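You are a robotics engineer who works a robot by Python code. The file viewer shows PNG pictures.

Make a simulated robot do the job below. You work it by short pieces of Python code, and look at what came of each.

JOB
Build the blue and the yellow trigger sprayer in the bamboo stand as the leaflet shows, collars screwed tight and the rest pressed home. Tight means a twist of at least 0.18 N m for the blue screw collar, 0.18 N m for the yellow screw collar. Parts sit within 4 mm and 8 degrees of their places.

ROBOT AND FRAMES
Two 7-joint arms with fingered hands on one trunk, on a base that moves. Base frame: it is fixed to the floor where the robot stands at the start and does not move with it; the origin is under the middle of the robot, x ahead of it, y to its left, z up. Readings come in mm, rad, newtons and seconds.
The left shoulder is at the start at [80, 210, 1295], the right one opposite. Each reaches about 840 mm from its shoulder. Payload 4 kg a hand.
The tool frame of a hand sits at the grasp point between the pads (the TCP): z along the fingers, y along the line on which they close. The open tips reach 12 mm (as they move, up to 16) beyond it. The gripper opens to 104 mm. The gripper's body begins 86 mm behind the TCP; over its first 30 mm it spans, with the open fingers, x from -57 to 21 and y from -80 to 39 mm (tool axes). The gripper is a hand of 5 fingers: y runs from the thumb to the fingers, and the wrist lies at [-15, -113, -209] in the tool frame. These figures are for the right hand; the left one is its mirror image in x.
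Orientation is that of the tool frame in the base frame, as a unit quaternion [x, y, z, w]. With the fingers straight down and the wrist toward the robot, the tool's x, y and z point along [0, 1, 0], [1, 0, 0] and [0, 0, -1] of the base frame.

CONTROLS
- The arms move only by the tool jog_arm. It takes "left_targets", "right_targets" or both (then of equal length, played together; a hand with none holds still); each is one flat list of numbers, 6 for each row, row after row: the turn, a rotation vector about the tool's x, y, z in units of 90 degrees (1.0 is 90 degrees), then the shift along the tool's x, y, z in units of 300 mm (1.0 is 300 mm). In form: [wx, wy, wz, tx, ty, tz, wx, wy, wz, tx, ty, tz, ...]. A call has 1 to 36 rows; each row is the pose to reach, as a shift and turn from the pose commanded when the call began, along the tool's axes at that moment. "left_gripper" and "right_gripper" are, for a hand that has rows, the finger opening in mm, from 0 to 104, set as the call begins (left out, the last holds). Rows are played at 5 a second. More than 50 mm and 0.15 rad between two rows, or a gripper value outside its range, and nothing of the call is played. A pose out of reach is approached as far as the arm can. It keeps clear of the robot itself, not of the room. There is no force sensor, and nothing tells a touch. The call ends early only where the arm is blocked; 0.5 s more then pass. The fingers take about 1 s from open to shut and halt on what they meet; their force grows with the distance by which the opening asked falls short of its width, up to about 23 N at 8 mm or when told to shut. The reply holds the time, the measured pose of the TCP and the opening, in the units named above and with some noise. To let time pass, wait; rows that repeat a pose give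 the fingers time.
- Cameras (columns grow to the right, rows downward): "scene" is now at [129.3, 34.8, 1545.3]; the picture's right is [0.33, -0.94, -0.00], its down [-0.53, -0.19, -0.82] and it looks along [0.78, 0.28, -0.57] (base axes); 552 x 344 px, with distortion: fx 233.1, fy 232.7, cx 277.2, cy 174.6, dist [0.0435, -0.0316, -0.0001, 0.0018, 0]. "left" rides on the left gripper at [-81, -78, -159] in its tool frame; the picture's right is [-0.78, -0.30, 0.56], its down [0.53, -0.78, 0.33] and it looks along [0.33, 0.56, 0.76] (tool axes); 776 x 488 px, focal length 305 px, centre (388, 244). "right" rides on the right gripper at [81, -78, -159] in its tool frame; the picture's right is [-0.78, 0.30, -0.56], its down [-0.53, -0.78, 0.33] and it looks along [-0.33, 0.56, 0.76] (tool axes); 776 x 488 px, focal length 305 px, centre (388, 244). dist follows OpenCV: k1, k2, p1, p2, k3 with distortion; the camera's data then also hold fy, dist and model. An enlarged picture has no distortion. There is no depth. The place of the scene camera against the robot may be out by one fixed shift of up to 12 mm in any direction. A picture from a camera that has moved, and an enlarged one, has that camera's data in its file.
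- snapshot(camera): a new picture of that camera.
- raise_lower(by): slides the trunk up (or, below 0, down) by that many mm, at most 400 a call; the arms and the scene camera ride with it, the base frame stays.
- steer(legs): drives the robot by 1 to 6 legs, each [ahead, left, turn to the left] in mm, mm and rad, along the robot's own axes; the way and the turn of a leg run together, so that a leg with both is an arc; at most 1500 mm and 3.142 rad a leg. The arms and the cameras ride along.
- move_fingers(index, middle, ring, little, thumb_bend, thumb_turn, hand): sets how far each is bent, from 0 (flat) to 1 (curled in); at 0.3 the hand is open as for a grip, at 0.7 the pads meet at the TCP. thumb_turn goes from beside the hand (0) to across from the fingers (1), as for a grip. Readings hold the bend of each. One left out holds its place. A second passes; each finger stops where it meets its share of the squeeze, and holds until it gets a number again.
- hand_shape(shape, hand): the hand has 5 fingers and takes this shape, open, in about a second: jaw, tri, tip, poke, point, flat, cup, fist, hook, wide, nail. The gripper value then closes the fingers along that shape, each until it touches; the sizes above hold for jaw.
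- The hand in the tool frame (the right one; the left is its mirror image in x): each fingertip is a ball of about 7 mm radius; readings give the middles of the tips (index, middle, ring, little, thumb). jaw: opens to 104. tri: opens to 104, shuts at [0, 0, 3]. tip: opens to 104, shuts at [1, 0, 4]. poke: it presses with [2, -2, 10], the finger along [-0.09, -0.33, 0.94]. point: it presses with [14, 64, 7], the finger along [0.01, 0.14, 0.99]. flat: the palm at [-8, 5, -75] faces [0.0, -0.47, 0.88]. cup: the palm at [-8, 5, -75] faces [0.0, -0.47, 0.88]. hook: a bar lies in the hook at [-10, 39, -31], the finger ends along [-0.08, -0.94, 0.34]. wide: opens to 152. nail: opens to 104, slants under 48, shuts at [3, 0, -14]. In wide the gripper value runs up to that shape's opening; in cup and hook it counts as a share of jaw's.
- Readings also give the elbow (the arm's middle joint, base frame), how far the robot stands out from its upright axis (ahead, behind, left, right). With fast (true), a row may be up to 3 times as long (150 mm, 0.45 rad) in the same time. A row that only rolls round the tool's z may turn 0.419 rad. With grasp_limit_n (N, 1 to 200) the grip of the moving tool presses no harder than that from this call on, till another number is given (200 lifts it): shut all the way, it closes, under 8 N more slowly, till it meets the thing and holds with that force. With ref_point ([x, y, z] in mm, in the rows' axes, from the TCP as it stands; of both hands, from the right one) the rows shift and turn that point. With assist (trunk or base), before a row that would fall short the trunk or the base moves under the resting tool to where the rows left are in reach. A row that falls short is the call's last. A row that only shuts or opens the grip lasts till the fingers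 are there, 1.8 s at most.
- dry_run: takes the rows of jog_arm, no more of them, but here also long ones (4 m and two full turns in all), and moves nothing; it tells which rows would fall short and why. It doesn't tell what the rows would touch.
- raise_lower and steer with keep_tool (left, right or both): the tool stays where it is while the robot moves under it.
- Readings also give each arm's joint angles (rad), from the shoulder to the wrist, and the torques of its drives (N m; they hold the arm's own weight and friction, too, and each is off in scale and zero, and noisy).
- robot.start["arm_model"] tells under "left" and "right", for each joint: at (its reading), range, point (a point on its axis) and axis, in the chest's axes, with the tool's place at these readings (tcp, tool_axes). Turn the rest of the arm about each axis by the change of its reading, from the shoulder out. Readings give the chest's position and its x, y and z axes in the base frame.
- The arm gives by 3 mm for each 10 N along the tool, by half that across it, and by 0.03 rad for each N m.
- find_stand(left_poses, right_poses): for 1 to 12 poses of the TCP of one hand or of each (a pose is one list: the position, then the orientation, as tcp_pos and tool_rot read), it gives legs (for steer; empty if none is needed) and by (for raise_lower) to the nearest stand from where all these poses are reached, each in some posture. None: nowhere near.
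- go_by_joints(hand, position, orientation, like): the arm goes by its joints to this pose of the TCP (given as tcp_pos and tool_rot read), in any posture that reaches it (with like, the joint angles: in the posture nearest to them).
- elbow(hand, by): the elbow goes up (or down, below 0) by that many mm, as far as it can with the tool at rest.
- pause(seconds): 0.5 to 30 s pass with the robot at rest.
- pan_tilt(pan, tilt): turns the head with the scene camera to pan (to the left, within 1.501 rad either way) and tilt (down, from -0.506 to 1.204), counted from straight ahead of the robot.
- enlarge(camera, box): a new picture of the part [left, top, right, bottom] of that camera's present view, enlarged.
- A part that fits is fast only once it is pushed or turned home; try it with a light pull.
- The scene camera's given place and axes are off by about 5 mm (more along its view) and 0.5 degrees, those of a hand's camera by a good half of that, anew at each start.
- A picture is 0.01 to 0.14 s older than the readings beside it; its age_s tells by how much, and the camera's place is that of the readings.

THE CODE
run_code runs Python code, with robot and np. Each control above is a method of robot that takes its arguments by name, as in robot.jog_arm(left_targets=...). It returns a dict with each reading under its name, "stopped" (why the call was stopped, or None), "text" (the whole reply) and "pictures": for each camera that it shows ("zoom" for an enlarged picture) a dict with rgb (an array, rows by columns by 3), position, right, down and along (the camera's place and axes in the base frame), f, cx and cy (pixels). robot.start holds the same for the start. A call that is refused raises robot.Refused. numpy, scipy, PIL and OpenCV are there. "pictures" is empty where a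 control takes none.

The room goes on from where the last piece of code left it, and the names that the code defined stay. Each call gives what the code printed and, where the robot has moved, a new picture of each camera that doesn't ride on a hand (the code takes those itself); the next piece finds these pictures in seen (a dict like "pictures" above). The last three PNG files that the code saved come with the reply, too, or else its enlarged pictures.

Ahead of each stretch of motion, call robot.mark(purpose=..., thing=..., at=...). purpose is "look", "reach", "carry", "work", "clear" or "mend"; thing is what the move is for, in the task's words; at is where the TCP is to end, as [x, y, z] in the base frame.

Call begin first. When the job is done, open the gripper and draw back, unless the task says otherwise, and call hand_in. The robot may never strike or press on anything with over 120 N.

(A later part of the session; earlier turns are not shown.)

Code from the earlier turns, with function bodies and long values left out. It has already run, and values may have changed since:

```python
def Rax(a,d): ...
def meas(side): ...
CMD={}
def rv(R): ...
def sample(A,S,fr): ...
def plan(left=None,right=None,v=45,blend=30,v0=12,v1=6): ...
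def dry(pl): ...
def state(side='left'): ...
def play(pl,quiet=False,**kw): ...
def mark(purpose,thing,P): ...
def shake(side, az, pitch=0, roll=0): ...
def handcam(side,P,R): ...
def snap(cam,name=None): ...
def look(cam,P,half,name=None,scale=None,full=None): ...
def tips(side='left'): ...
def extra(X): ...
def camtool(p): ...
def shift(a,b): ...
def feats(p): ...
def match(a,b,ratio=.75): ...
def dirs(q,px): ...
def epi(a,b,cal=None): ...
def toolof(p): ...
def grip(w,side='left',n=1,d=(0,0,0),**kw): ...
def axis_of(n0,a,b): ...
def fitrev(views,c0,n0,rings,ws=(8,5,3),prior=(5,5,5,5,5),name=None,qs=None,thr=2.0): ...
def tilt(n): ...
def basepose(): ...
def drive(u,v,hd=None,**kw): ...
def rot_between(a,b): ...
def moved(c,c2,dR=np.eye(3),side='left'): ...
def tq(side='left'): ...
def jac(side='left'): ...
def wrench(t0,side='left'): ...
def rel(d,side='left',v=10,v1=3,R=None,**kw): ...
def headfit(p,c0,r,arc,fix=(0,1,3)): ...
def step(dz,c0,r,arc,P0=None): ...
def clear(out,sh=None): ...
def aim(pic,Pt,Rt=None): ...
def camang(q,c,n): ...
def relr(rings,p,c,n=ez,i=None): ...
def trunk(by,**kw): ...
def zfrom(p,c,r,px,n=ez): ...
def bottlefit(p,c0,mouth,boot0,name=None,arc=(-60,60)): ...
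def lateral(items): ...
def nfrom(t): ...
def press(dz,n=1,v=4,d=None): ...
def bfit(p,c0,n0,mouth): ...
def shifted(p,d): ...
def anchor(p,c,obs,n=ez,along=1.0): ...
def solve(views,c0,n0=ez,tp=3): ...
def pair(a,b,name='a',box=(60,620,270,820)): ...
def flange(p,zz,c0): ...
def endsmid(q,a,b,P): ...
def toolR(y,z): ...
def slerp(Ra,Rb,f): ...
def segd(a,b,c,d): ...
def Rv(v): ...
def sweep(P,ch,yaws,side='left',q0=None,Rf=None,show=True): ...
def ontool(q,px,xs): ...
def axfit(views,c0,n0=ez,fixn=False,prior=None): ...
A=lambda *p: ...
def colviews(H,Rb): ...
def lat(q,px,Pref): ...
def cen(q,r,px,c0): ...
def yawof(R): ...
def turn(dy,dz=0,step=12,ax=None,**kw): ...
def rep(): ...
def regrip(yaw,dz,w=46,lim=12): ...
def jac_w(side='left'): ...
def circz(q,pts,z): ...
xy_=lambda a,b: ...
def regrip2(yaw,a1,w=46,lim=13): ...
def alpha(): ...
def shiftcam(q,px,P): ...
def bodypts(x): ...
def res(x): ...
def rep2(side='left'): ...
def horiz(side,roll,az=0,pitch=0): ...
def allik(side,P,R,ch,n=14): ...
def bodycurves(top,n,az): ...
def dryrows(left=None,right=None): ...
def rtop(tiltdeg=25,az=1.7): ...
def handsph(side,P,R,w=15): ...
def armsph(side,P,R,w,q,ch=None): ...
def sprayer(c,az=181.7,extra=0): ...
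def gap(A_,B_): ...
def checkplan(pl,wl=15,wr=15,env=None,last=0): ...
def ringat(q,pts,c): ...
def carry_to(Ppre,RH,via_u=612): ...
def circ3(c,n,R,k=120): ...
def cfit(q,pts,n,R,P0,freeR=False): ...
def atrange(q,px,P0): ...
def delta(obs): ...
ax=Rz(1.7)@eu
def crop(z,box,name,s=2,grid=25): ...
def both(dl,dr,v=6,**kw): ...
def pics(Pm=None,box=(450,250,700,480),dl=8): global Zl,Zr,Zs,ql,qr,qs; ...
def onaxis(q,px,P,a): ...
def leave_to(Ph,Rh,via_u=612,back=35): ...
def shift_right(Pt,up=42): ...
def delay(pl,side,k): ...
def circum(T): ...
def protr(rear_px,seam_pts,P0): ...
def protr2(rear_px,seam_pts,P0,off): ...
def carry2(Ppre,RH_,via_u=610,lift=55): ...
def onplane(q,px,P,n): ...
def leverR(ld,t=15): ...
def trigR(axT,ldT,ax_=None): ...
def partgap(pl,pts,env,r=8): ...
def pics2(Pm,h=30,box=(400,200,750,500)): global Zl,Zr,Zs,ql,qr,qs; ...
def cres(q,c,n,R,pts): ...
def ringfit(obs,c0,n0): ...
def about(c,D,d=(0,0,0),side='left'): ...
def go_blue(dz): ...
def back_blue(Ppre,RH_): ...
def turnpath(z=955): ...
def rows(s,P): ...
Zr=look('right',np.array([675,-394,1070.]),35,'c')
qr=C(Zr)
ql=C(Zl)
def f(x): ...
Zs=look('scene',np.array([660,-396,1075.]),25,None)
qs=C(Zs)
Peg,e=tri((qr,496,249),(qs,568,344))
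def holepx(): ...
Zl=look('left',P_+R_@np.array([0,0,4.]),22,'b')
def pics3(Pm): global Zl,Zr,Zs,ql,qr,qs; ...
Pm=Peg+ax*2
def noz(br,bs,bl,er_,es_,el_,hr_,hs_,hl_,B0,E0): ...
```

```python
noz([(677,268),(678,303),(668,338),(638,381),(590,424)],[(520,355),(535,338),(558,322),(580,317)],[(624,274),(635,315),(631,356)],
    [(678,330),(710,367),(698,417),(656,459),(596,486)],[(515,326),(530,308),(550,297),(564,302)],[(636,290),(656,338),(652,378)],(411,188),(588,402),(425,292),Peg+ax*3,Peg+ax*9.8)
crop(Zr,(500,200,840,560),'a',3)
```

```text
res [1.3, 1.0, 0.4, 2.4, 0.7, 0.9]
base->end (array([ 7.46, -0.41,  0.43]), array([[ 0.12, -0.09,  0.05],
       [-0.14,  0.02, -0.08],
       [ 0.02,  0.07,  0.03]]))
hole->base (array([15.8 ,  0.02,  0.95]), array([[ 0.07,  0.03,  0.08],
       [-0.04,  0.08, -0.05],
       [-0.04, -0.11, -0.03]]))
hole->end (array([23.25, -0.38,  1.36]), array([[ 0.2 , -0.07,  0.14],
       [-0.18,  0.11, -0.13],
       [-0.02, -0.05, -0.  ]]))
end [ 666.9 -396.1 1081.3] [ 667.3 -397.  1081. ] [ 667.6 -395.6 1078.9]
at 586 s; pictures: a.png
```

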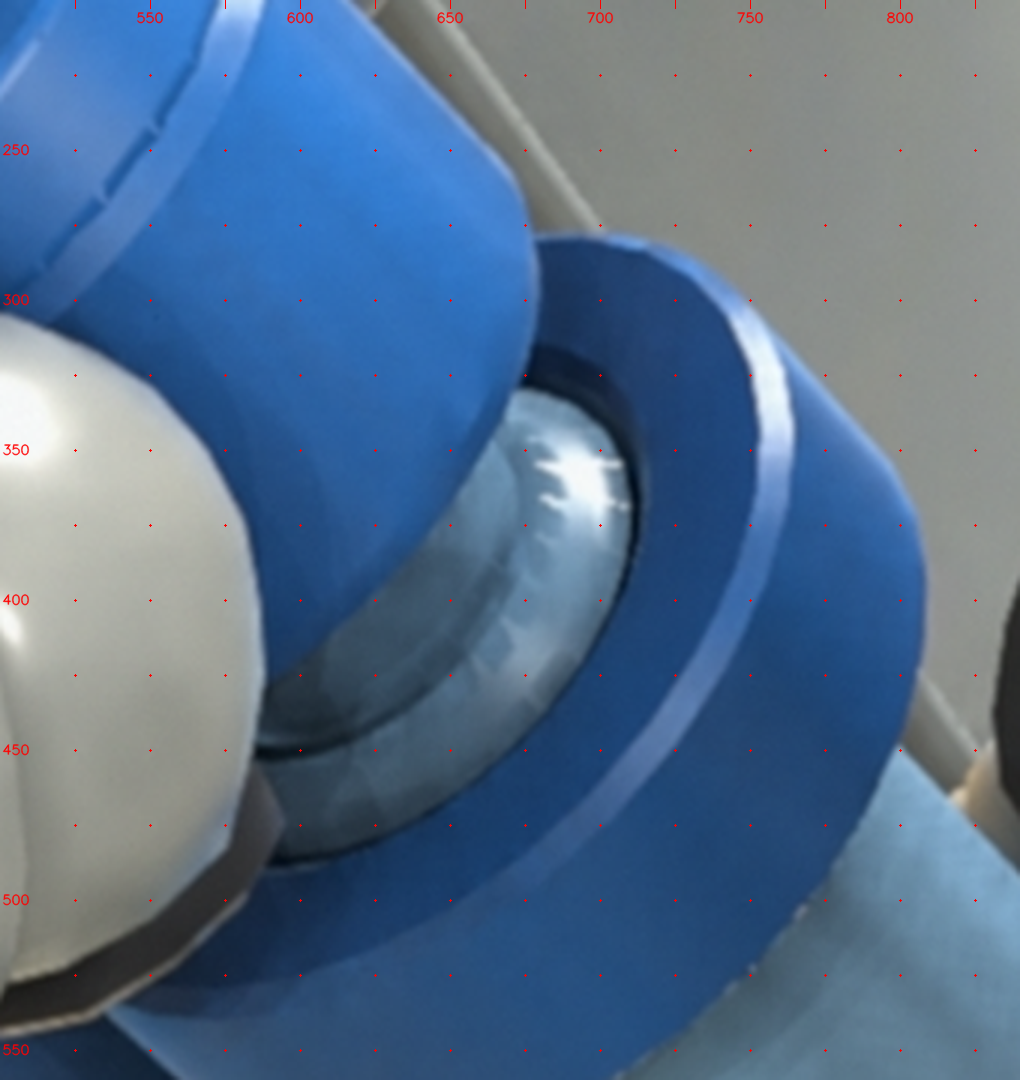

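```python
cN=np.array([655.,-396.8,1078.0])  # nozzle axis in the left hand's frame
print(tips('left').round(1))
P1,R1=about(cN,Rax(ax,8),ax*2+[0,-0.7,1.2])
p2,R2=CMD['right']
r=play(plan(left=[(P1,R1)],right=[(p2-ax*0.5,R2)],v=4,v0=4,v1=3),quiet=True)
rep2('left');rep2('right');pics3(Pm)
```

```text
[[ 652.1 -400.8 1069.3]
 [ 653.7 -408.3 1085.3]
 [ 584.3 -388.9 1097.6]
 [ 578.9 -388.8 1109.3]
 [ 653.9 -382.6 1077.3]]
tcp [ 650.6 -399.2 1078.6] m-c [-4.5 -5.3 -3.3] F [ 9.5 -0.7 -0.2] open 9.4
tcp [ 711.8 -394.9 1080. ] m-c [1.4 0.5 2. ] F [-5.3 -1.3 -2.5] open 10.1
at 589 s; pictures: scene, b.png, c.png, a.png
```

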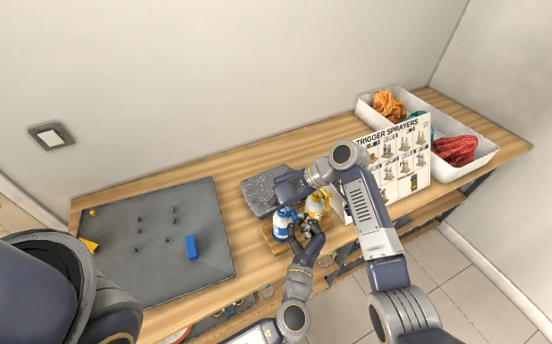

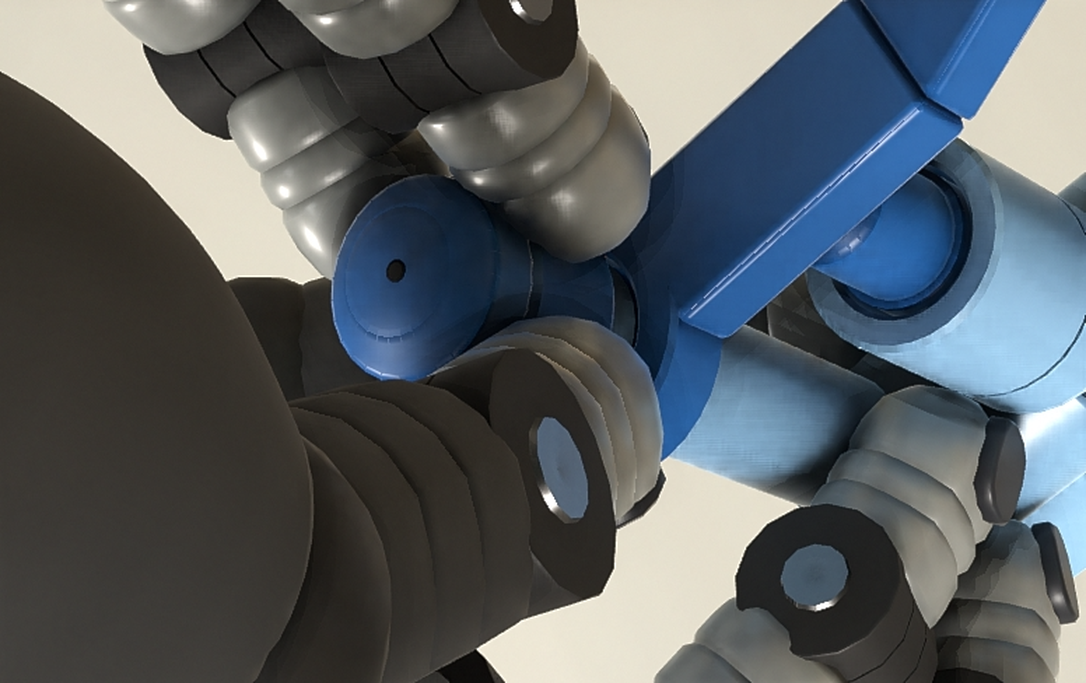

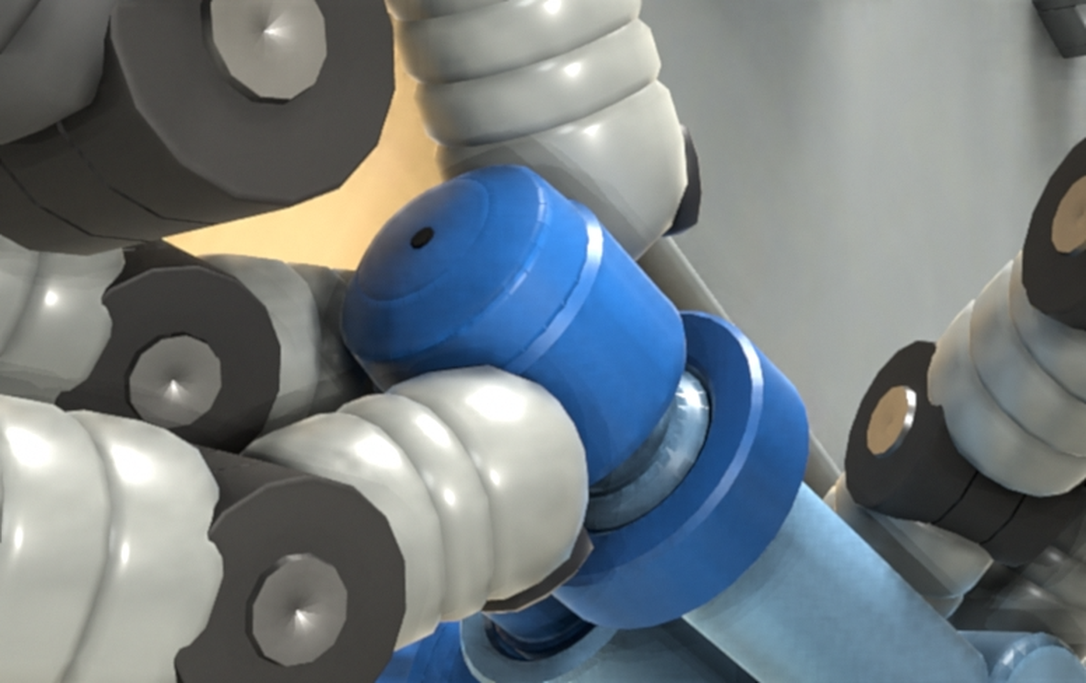

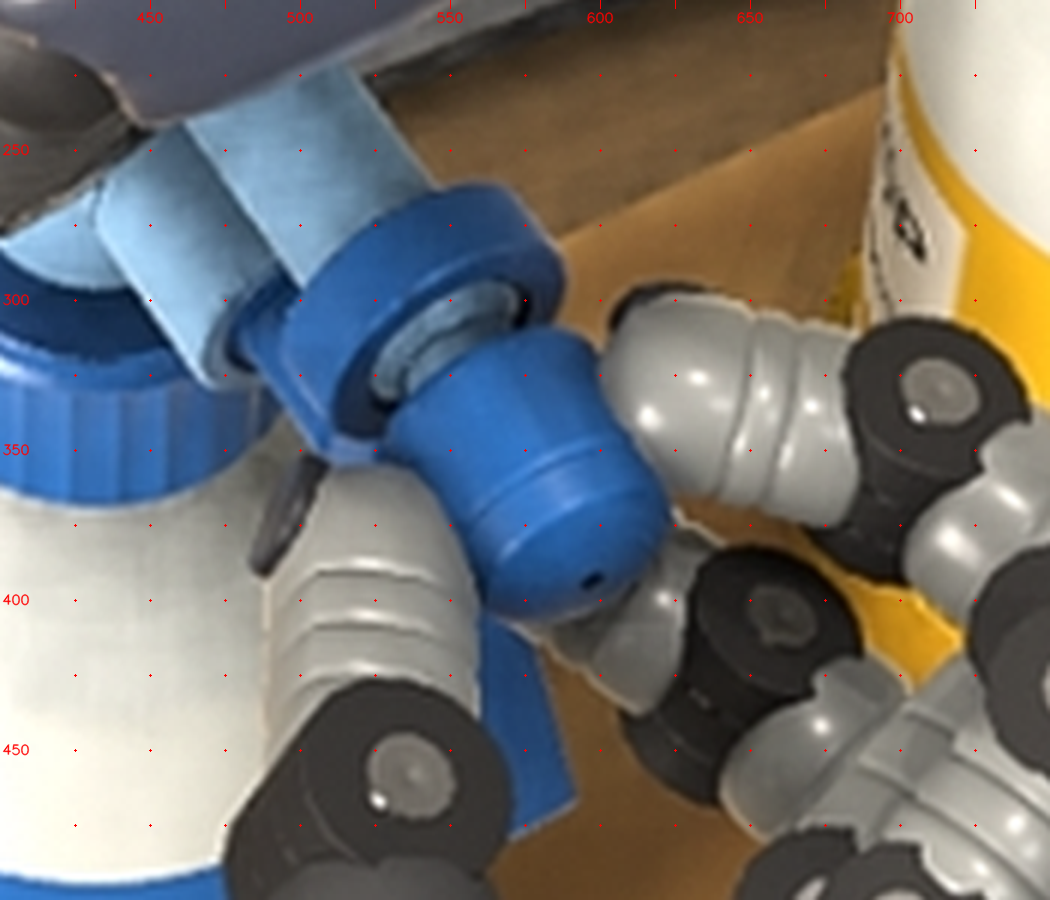

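```python
noz([(683,325),(686,362),(672,400),(636,449),(592,484)],[(528,345),(543,327),(565,313),(588,309)],[(604,258),(613,290),(612,330)],
    [(690,372),(709,410),(696,460),(655,505),(596,529)],[(524,322),(538,303),(558,293),(572,298)],[(616,265),(636,308),(634,342)],(422,237),(597,393),(396,271),Peg+ax*3,Peg+ax*9.8)
crop(Zr,(500,240,840,600),'a',3)
Z=look('scene',np.array([700,-397,1070.]),70,'b');Z2=look('right',np.array([700,-397,1070.]),60,'c')
print(tips('right').round(1))
```

```text
res [1.6, 0.2, 0.0, 2.5, 0.1, 0.2]
base->end (array([ 6.61, -0.29, -0.17]), array([[ 0.08, -0.54, -0.28],
       [-0.14,  0.13, -0.12],
       [ 0.06,  0.41,  0.4 ]]))
hole->base (array([16.23,  0.02,  0.44]), array([[ 0.04,  0.32,  0.24],
       [-0.08, -0.18,  0.02],
       [ 0.04, -0.14, -0.26]]))
hole->end (array([22.85, -0.27,  0.27]), array([[ 0.12, -0.22, -0.03],
       [-0.22, -0.05, -0.1 ],
       [ 0.1 ,  0.27,  0.14]]))
end [ 668.3 -398.4 1081.1] [ 667.2 -399.  1081.6] [ 666.3 -397.5 1079. ]
[[ 706.6 -388.1 1074. ]
 [ 720.2 -380.8 1079.9]
 [ 706.1 -398.2 1150.1]
 [ 714.4 -400.3 1160.4]
 [ 713.3 -409.3 1078.4]]
at 589 s; pictures: a.png, b.png, c.png
```

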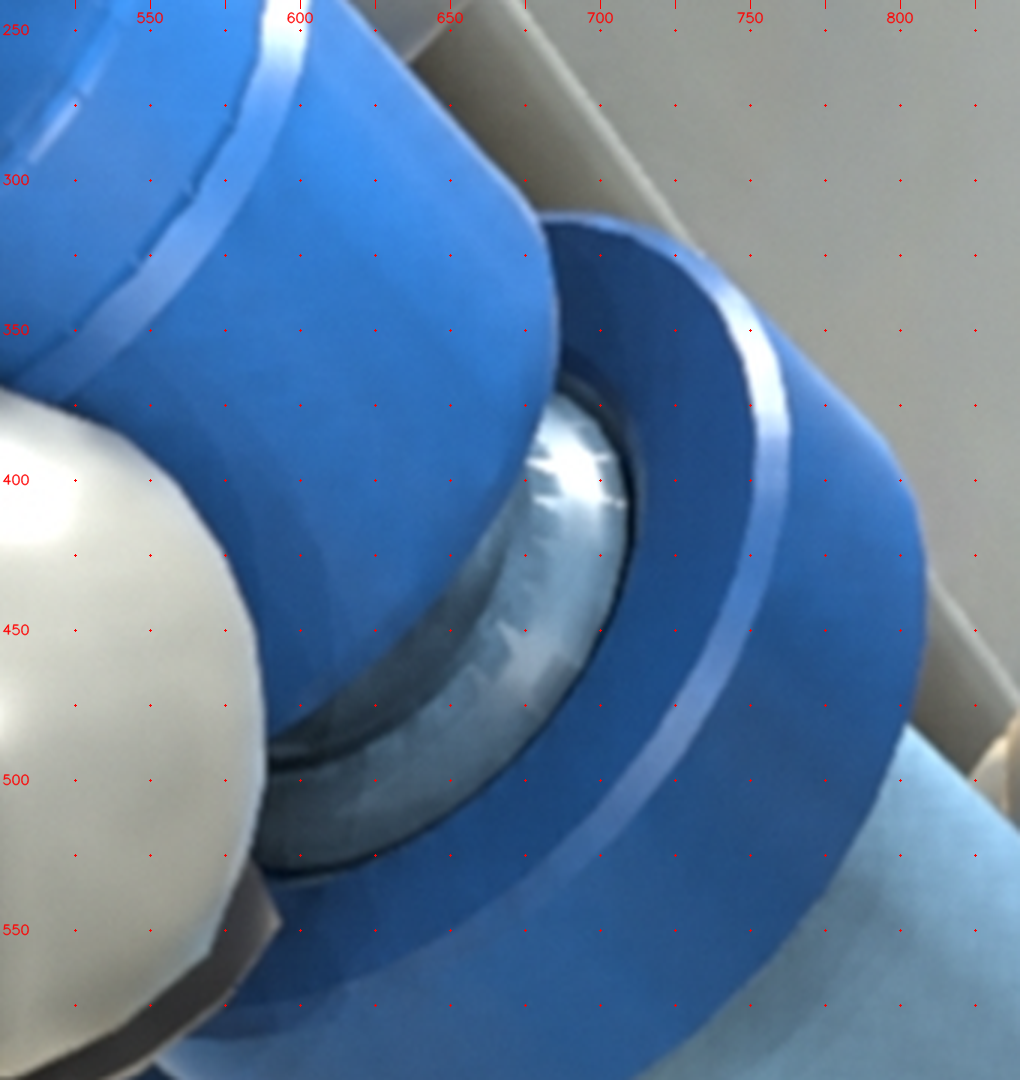

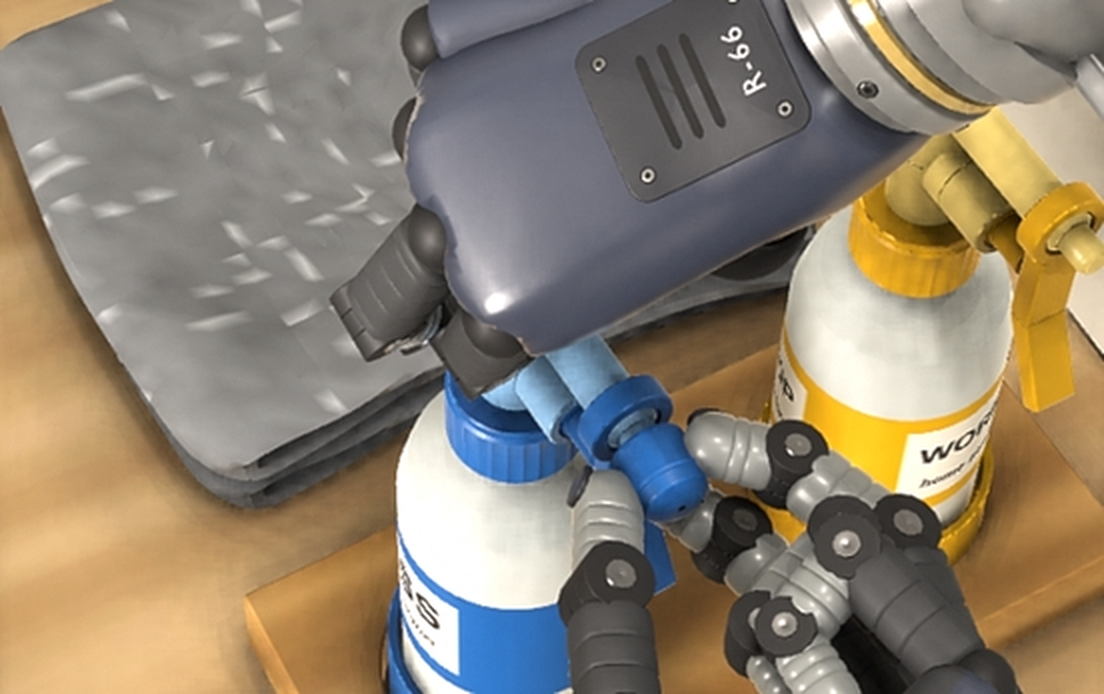

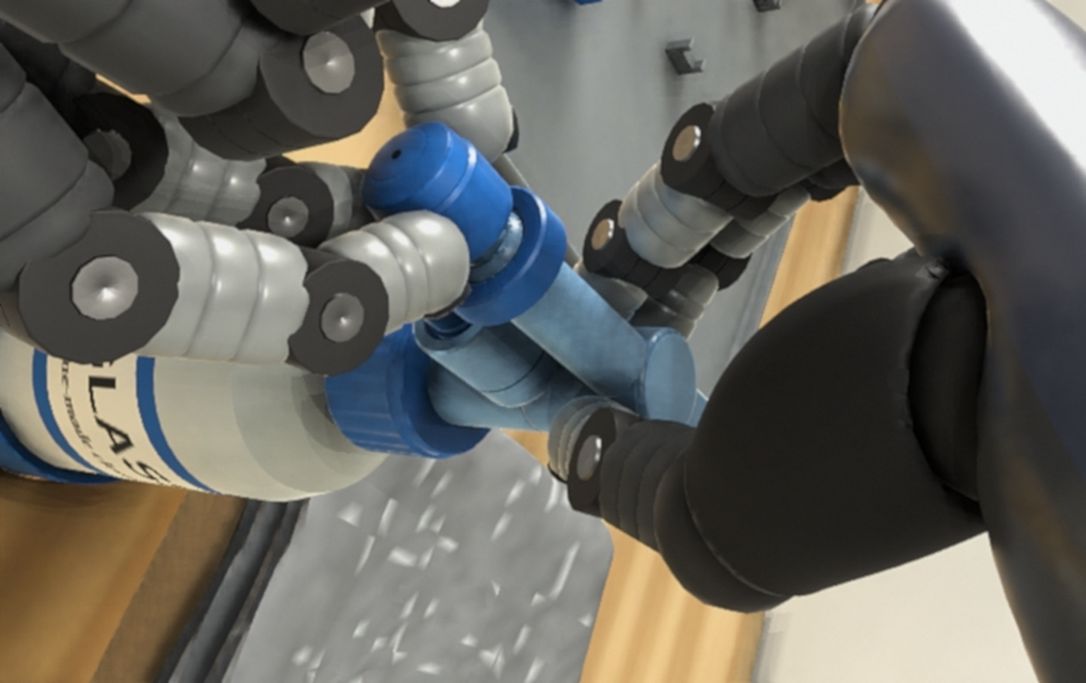

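```python
cN=np.array([655.,-399,1079.3])
P1,R1=about(cN,Rax(ax,-8),ax*1.5+[0,3.2,0])
p2,R2=CMD['right']
r=play(plan(left=[(P1,R1)],right=[(p2-ax*1.5,R2)],v=4,v0=4,v1=3),quiet=True)
rep2('left');rep2('right');pics3(Pm);print(tips('right').round(1))
```

```text
tcp [ 652.7 -392.9 1079.1] m-c [-3.9 -2.2 -2.8] F [8.4 1.7 0.5] open 9.3
tcp [ 710.5 -395.5 1081.1] m-c [ 1.7 -0.1  3.1] F [-4.7 -1.  -3.3] open 9.5
[[ 704.1 -388.4 1073.1]
 [ 720.1 -381.5 1081.1]
 [ 704.9 -398.7 1151.2]
 [ 713.2 -400.7 1161.5]
 [ 711.4 -410.6 1078.4]]
at 591 s; pictures: scene, b.png, c.png, a.png
```

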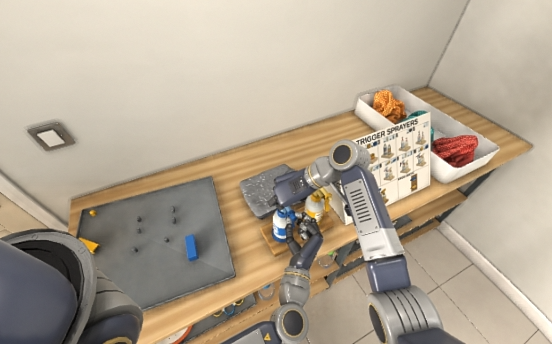

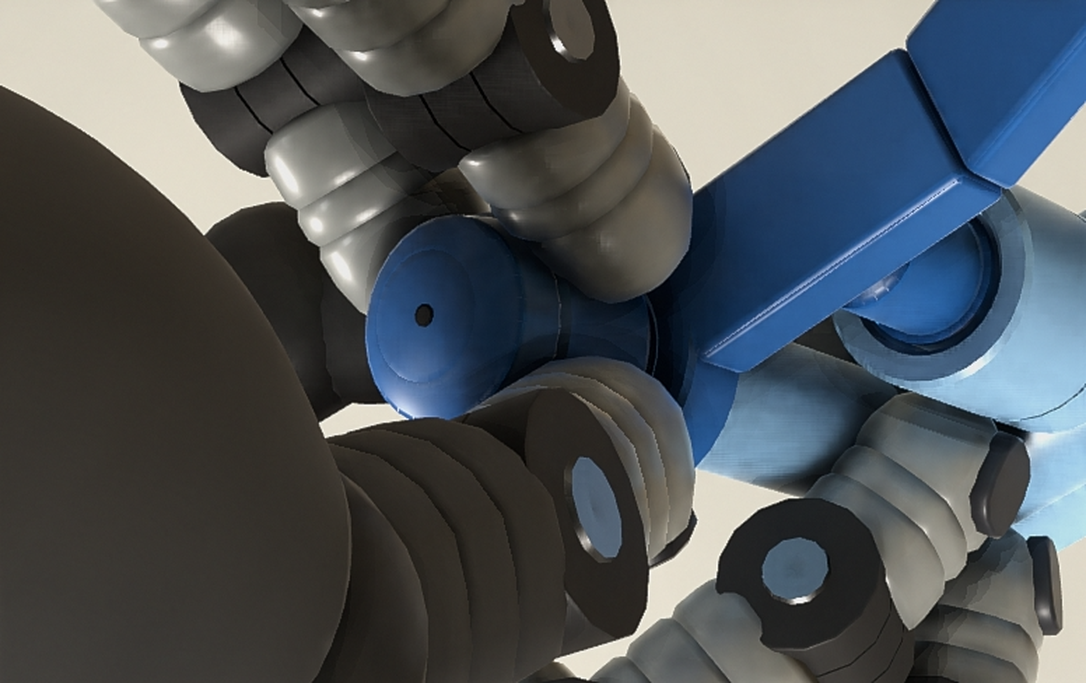

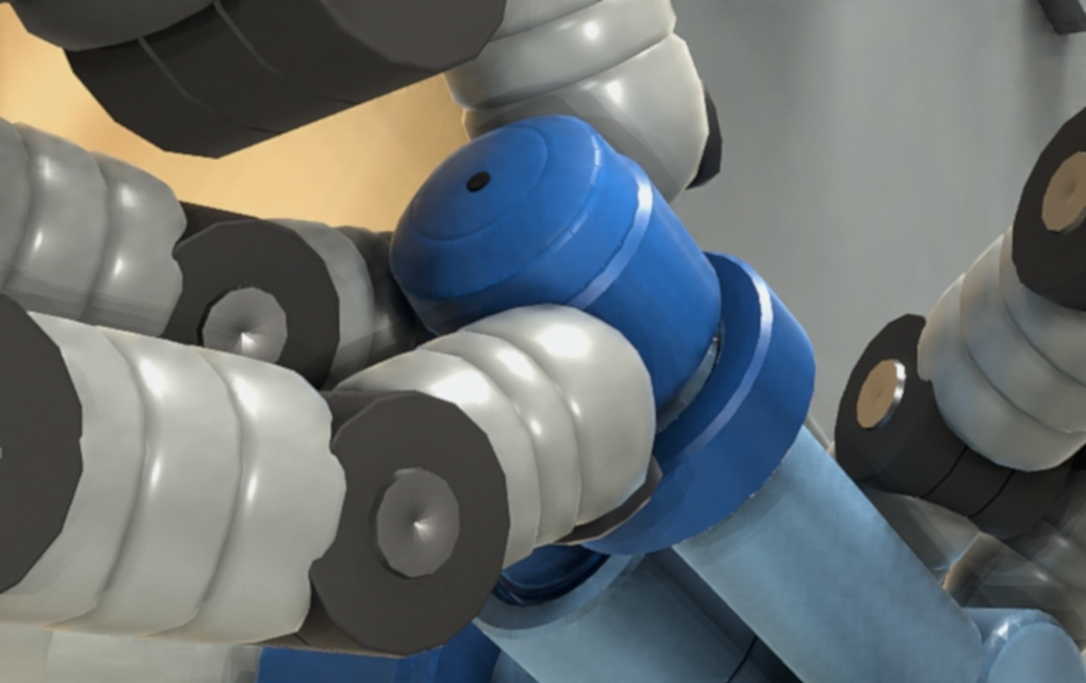

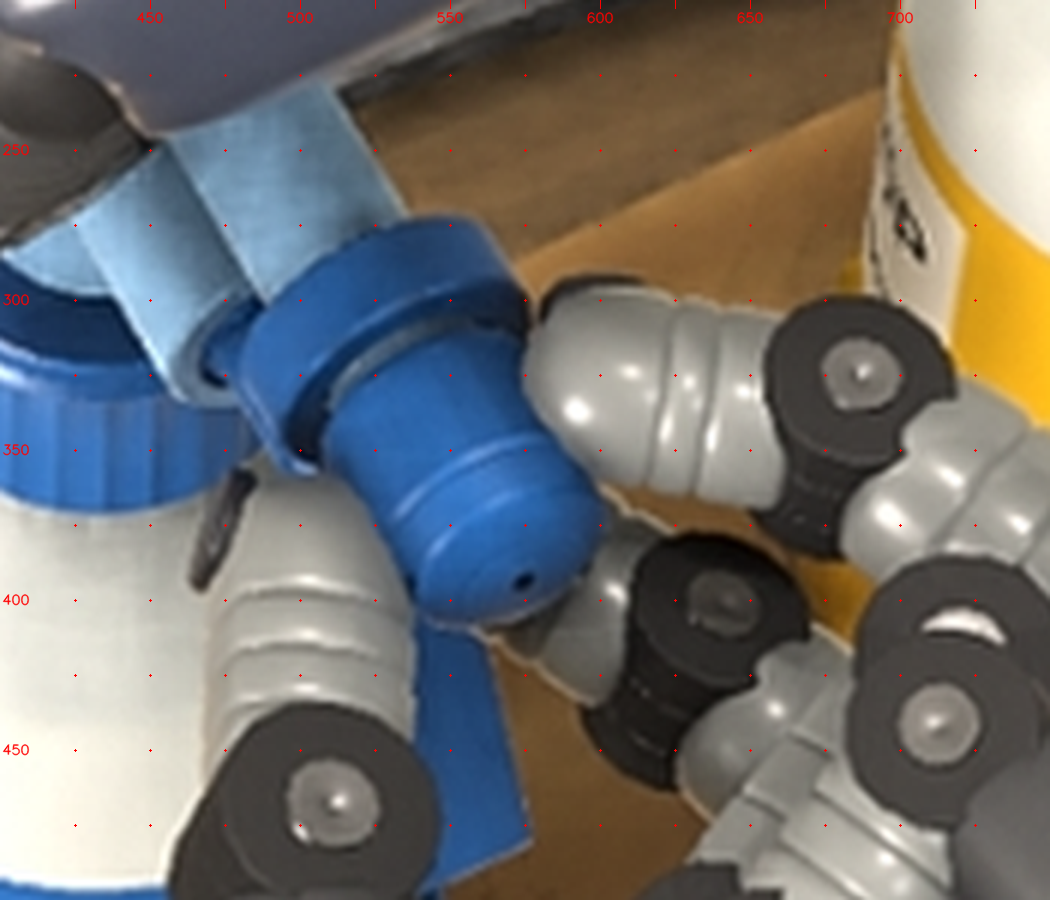

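```python
crop(Zr,(540,190,880,550),'a',3);crop(Zl,(520,180,820,460),'b',3);crop(Zs,(460,250,630,420),'c',6)
```

```text
at 591 s; pictures: a.png, b.png, c.png
```

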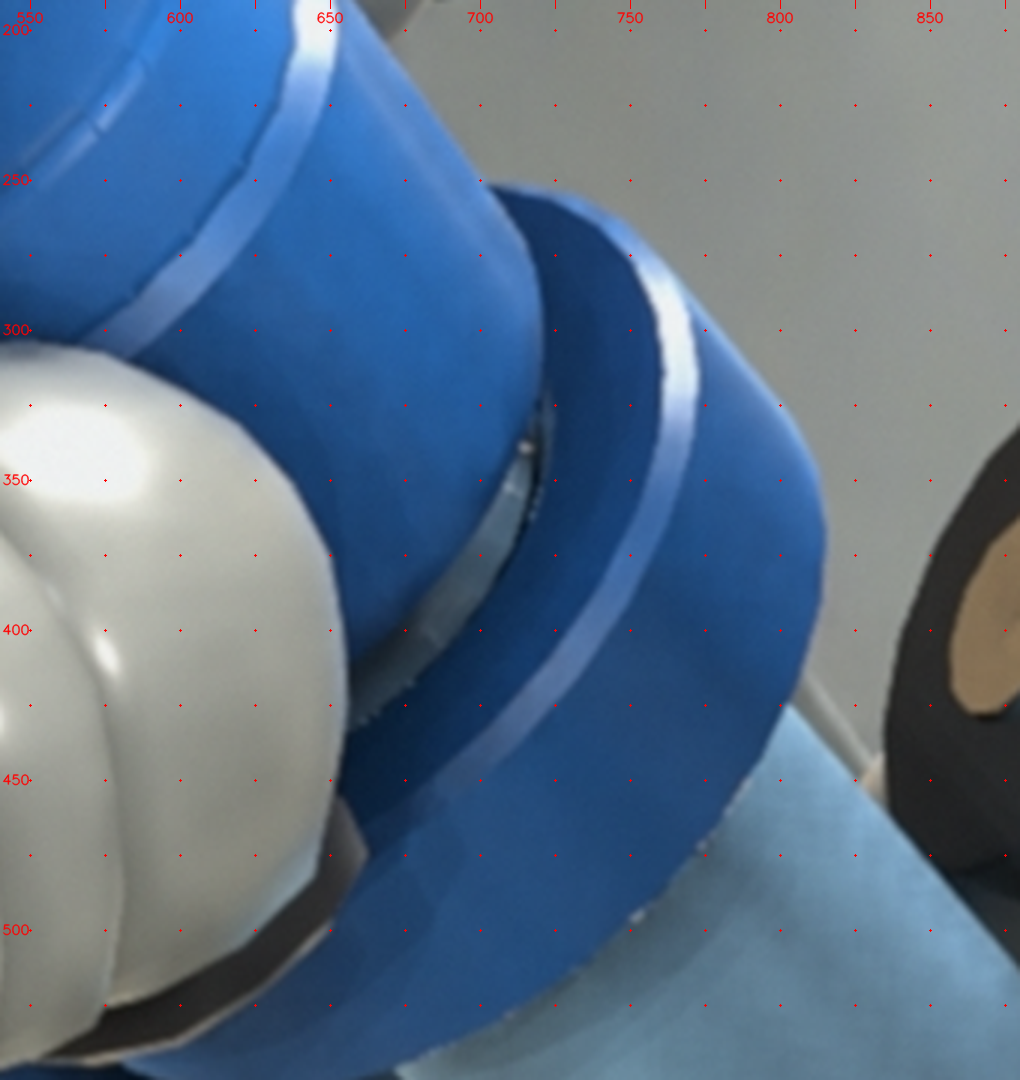

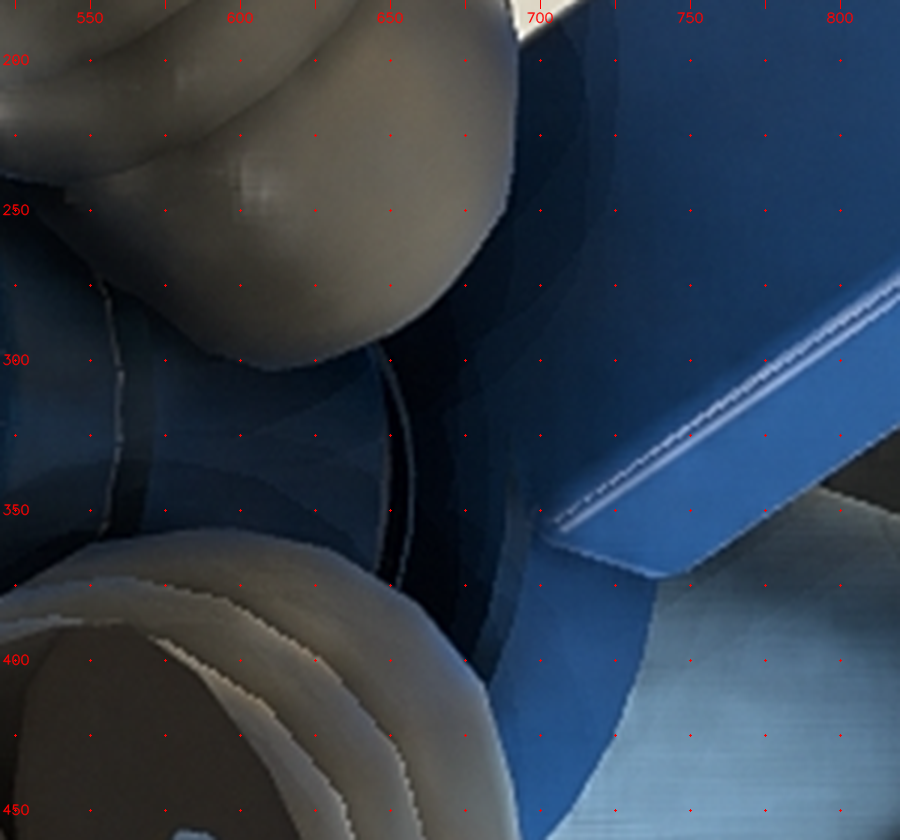

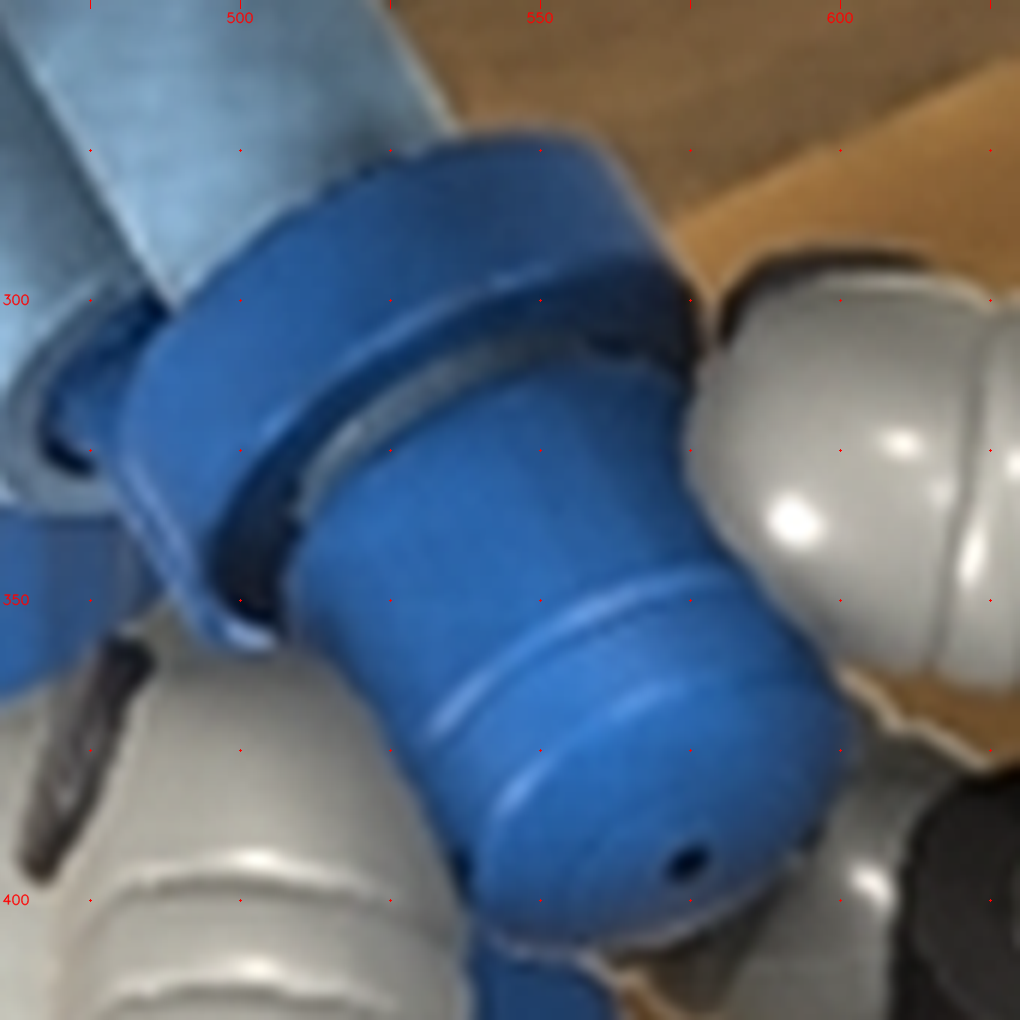

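```python
noz([(716,272),(720,312),(708,345),(685,380),(657,412)],[(508,346),(522,328),(545,312),(570,311)],[(645,296),(650,330),(646,368)],
    [(719,340),(712,365),(690,398),(658,432)],[(510,330),(524,313),(545,305),(556,306)],[(649,300),(656,335),(652,372)],(478,181),(574,394),(424,315),Peg+ax*7,Peg+ax*10.8)
print(tips('left').round(1))
```

```text
res [1.3, 1.0, 0.3, 2.2, 0.8, 1.3]
base->end (array([ 3.73, -0.06, -0.43]), array([[ 0.07, -0.51, -0.29],
       [-0.07,  0.14, -0.08],
       [-0.  ,  0.38,  0.37]]))
hole->base (array([16.55, -0.68, -0.59]), array([[ 0.19,  0.09,  0.24],
       [-0.22, -0.01, -0.11],
       [ 0.03, -0.08, -0.13]]))
hole->end (array([20.29, -0.74, -1.02]), array([[ 0.26, -0.42, -0.06],
       [-0.29,  0.13, -0.19],
       [ 0.02,  0.3 ,  0.25]]))
end [ 666.2 -393.6 1081.5] [ 666.9 -395.3 1079.8] [ 668.1 -396.4 1079.1]
[[ 655.8 -397.9 1070.5]
 [ 655.5 -405.3 1088.2]
 [ 586.7 -384.3 1099.6]
 [ 581.3 -384.2 1111.3]
 [ 654.7 -380.5 1078.2]]
at 591 s; pictures: none, as the robot has not moved
```

```python
r=both(ax*3+[0,-0.8,-0.8],-ax*1.5,v=4)
rep2('left');rep2('right');pics3(Pm+ax*3);print(tips('right').round(1));print(tips('left').round(1))
```

```text
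tcp [ 655.2 -394.4 1078. ] m-c [-4.4 -3.  -3.1] F [11.1  1.1  0.3] open 9.4
tcp [ 709.1 -395.3 1080.6] m-c [1.7 0.2 2.6] F [-6.7 -0.2 -3.5] open 9.5
[[ 702.7 -388.2 1072.6]
 [ 718.7 -381.3 1080.7]
 [ 703.3 -398.5 1150.7]
 [ 711.5 -400.6 1161. ]
 [ 709.9 -410.4 1077.9]]
[[ 658.3 -399.4 1069.3]
 [ 657.9 -406.8 1087.1]
 [ 589.2 -385.7 1098.5]
 [ 583.8 -385.6 1110.2]
 [ 657.2 -382.  1077.1]]
at 592 s; pictures: scene, b.png, c.png, a.png
```

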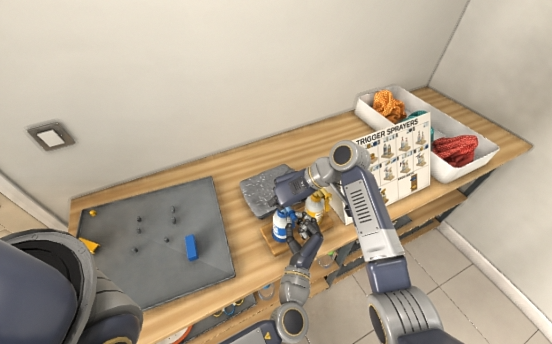

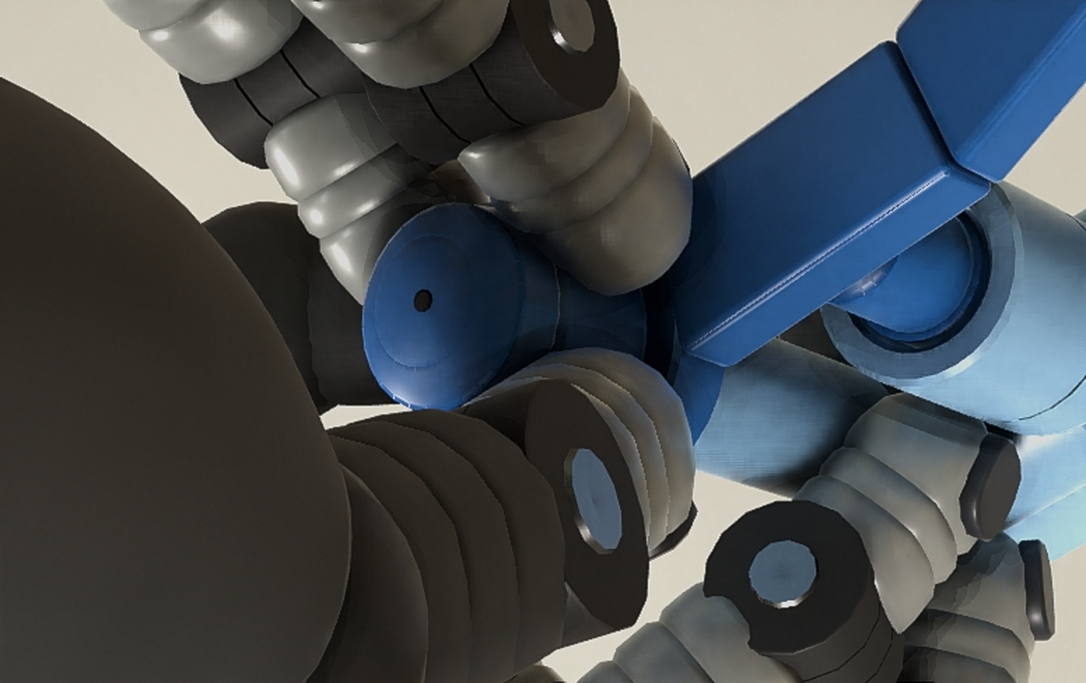

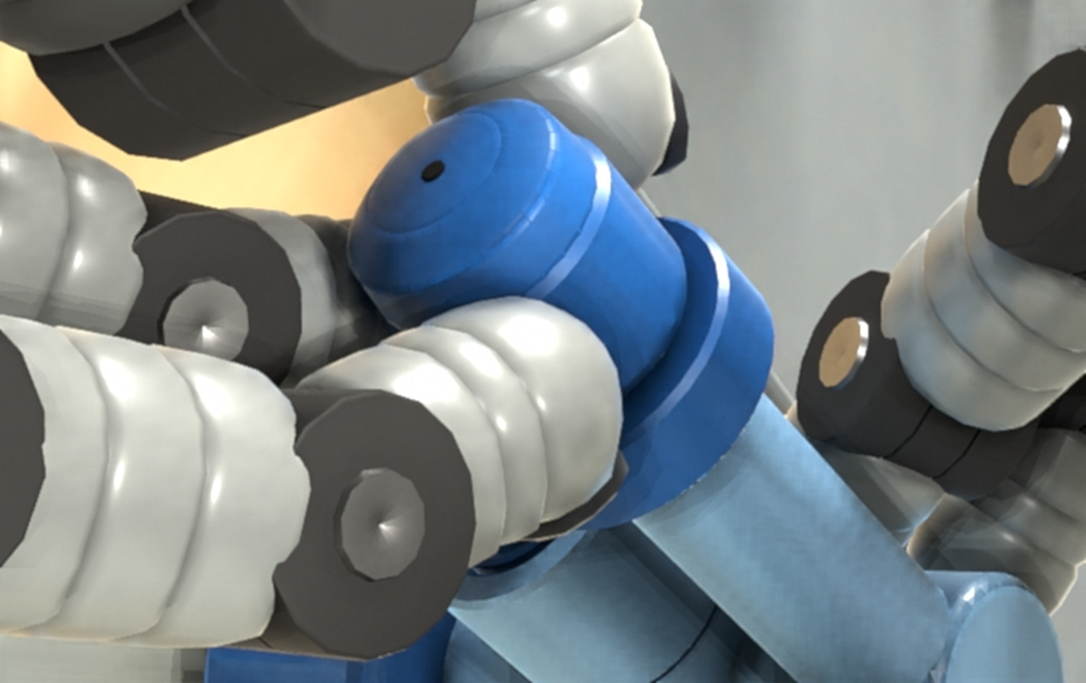

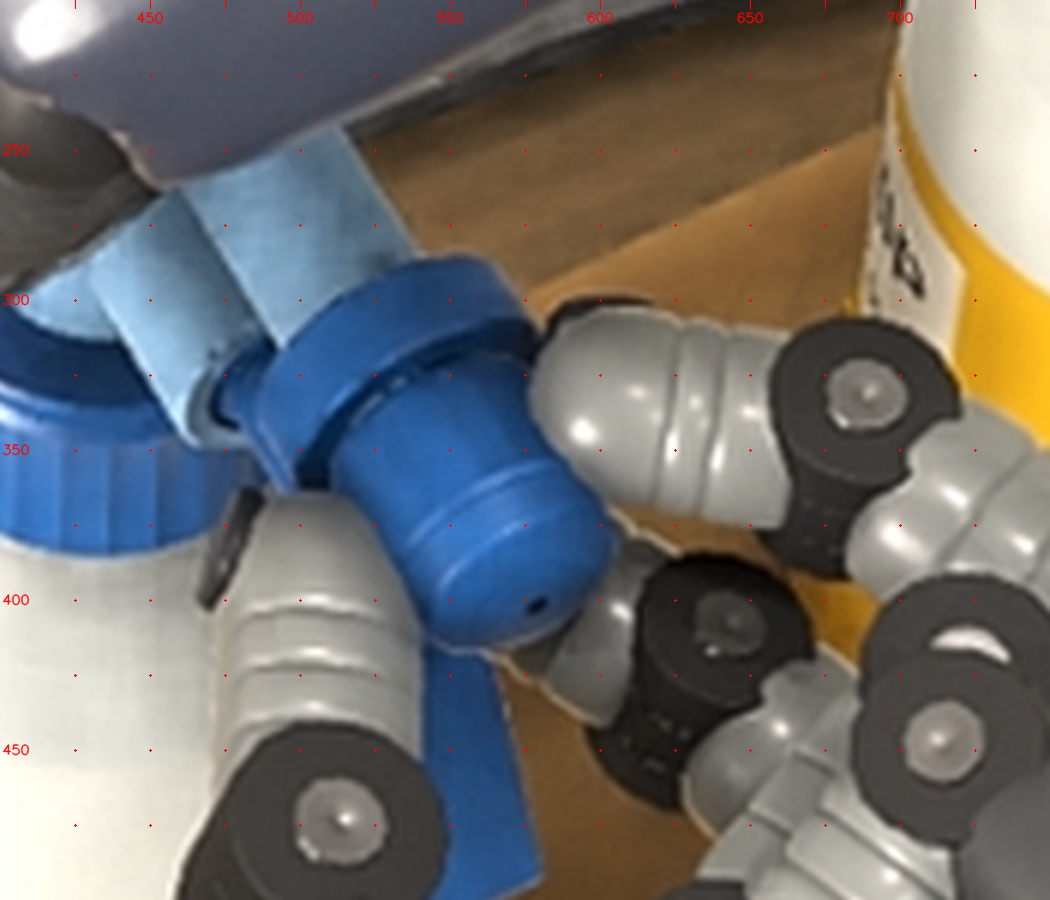

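```python
def nozring(rr,rs,rl,hr_,hs_,hl_,K0):
    o=[]
    for q,pts,h in ((qr,rr,hr_),(qs,rs,hs_),(ql,rl,hl_)):
        if pts is None: continue
        c=cfit(q,pts,ax,10.7,K0);o.append((q,atrange(q,h,K0-ax*24),c[0],1));print(c[0].round(1),round(float(c[2]),1))
    print('hole->ring back',delta(o))
nozring([(773,335),(760,400),(705,470),(640,517)],[(495,312),(520,294),(545,285),(562,288)],[(724,368),(716,405),(697,440)],(433,171),(579,402),(423,300),Peg+ax*17)
crop(Zr,(500,170,840,550),'a',3);crop(Zs,(460,260,630,430),'c',6)
```

```text
[ 671.5 -394.  1080.2] 2.2
[ 672.3 -395.8 1079.5] 0.6
[ 674.3 -395.9 1079.3] 0.8
hole->ring back (array([24.63,  0.15, -0.27]), array([[ 0.25,  0.09,  0.31],
       [-0.43, -0.26, -0.14],
       [ 0.18,  0.16, -0.16]]))
at 592 s; pictures: a.png, c.png
```

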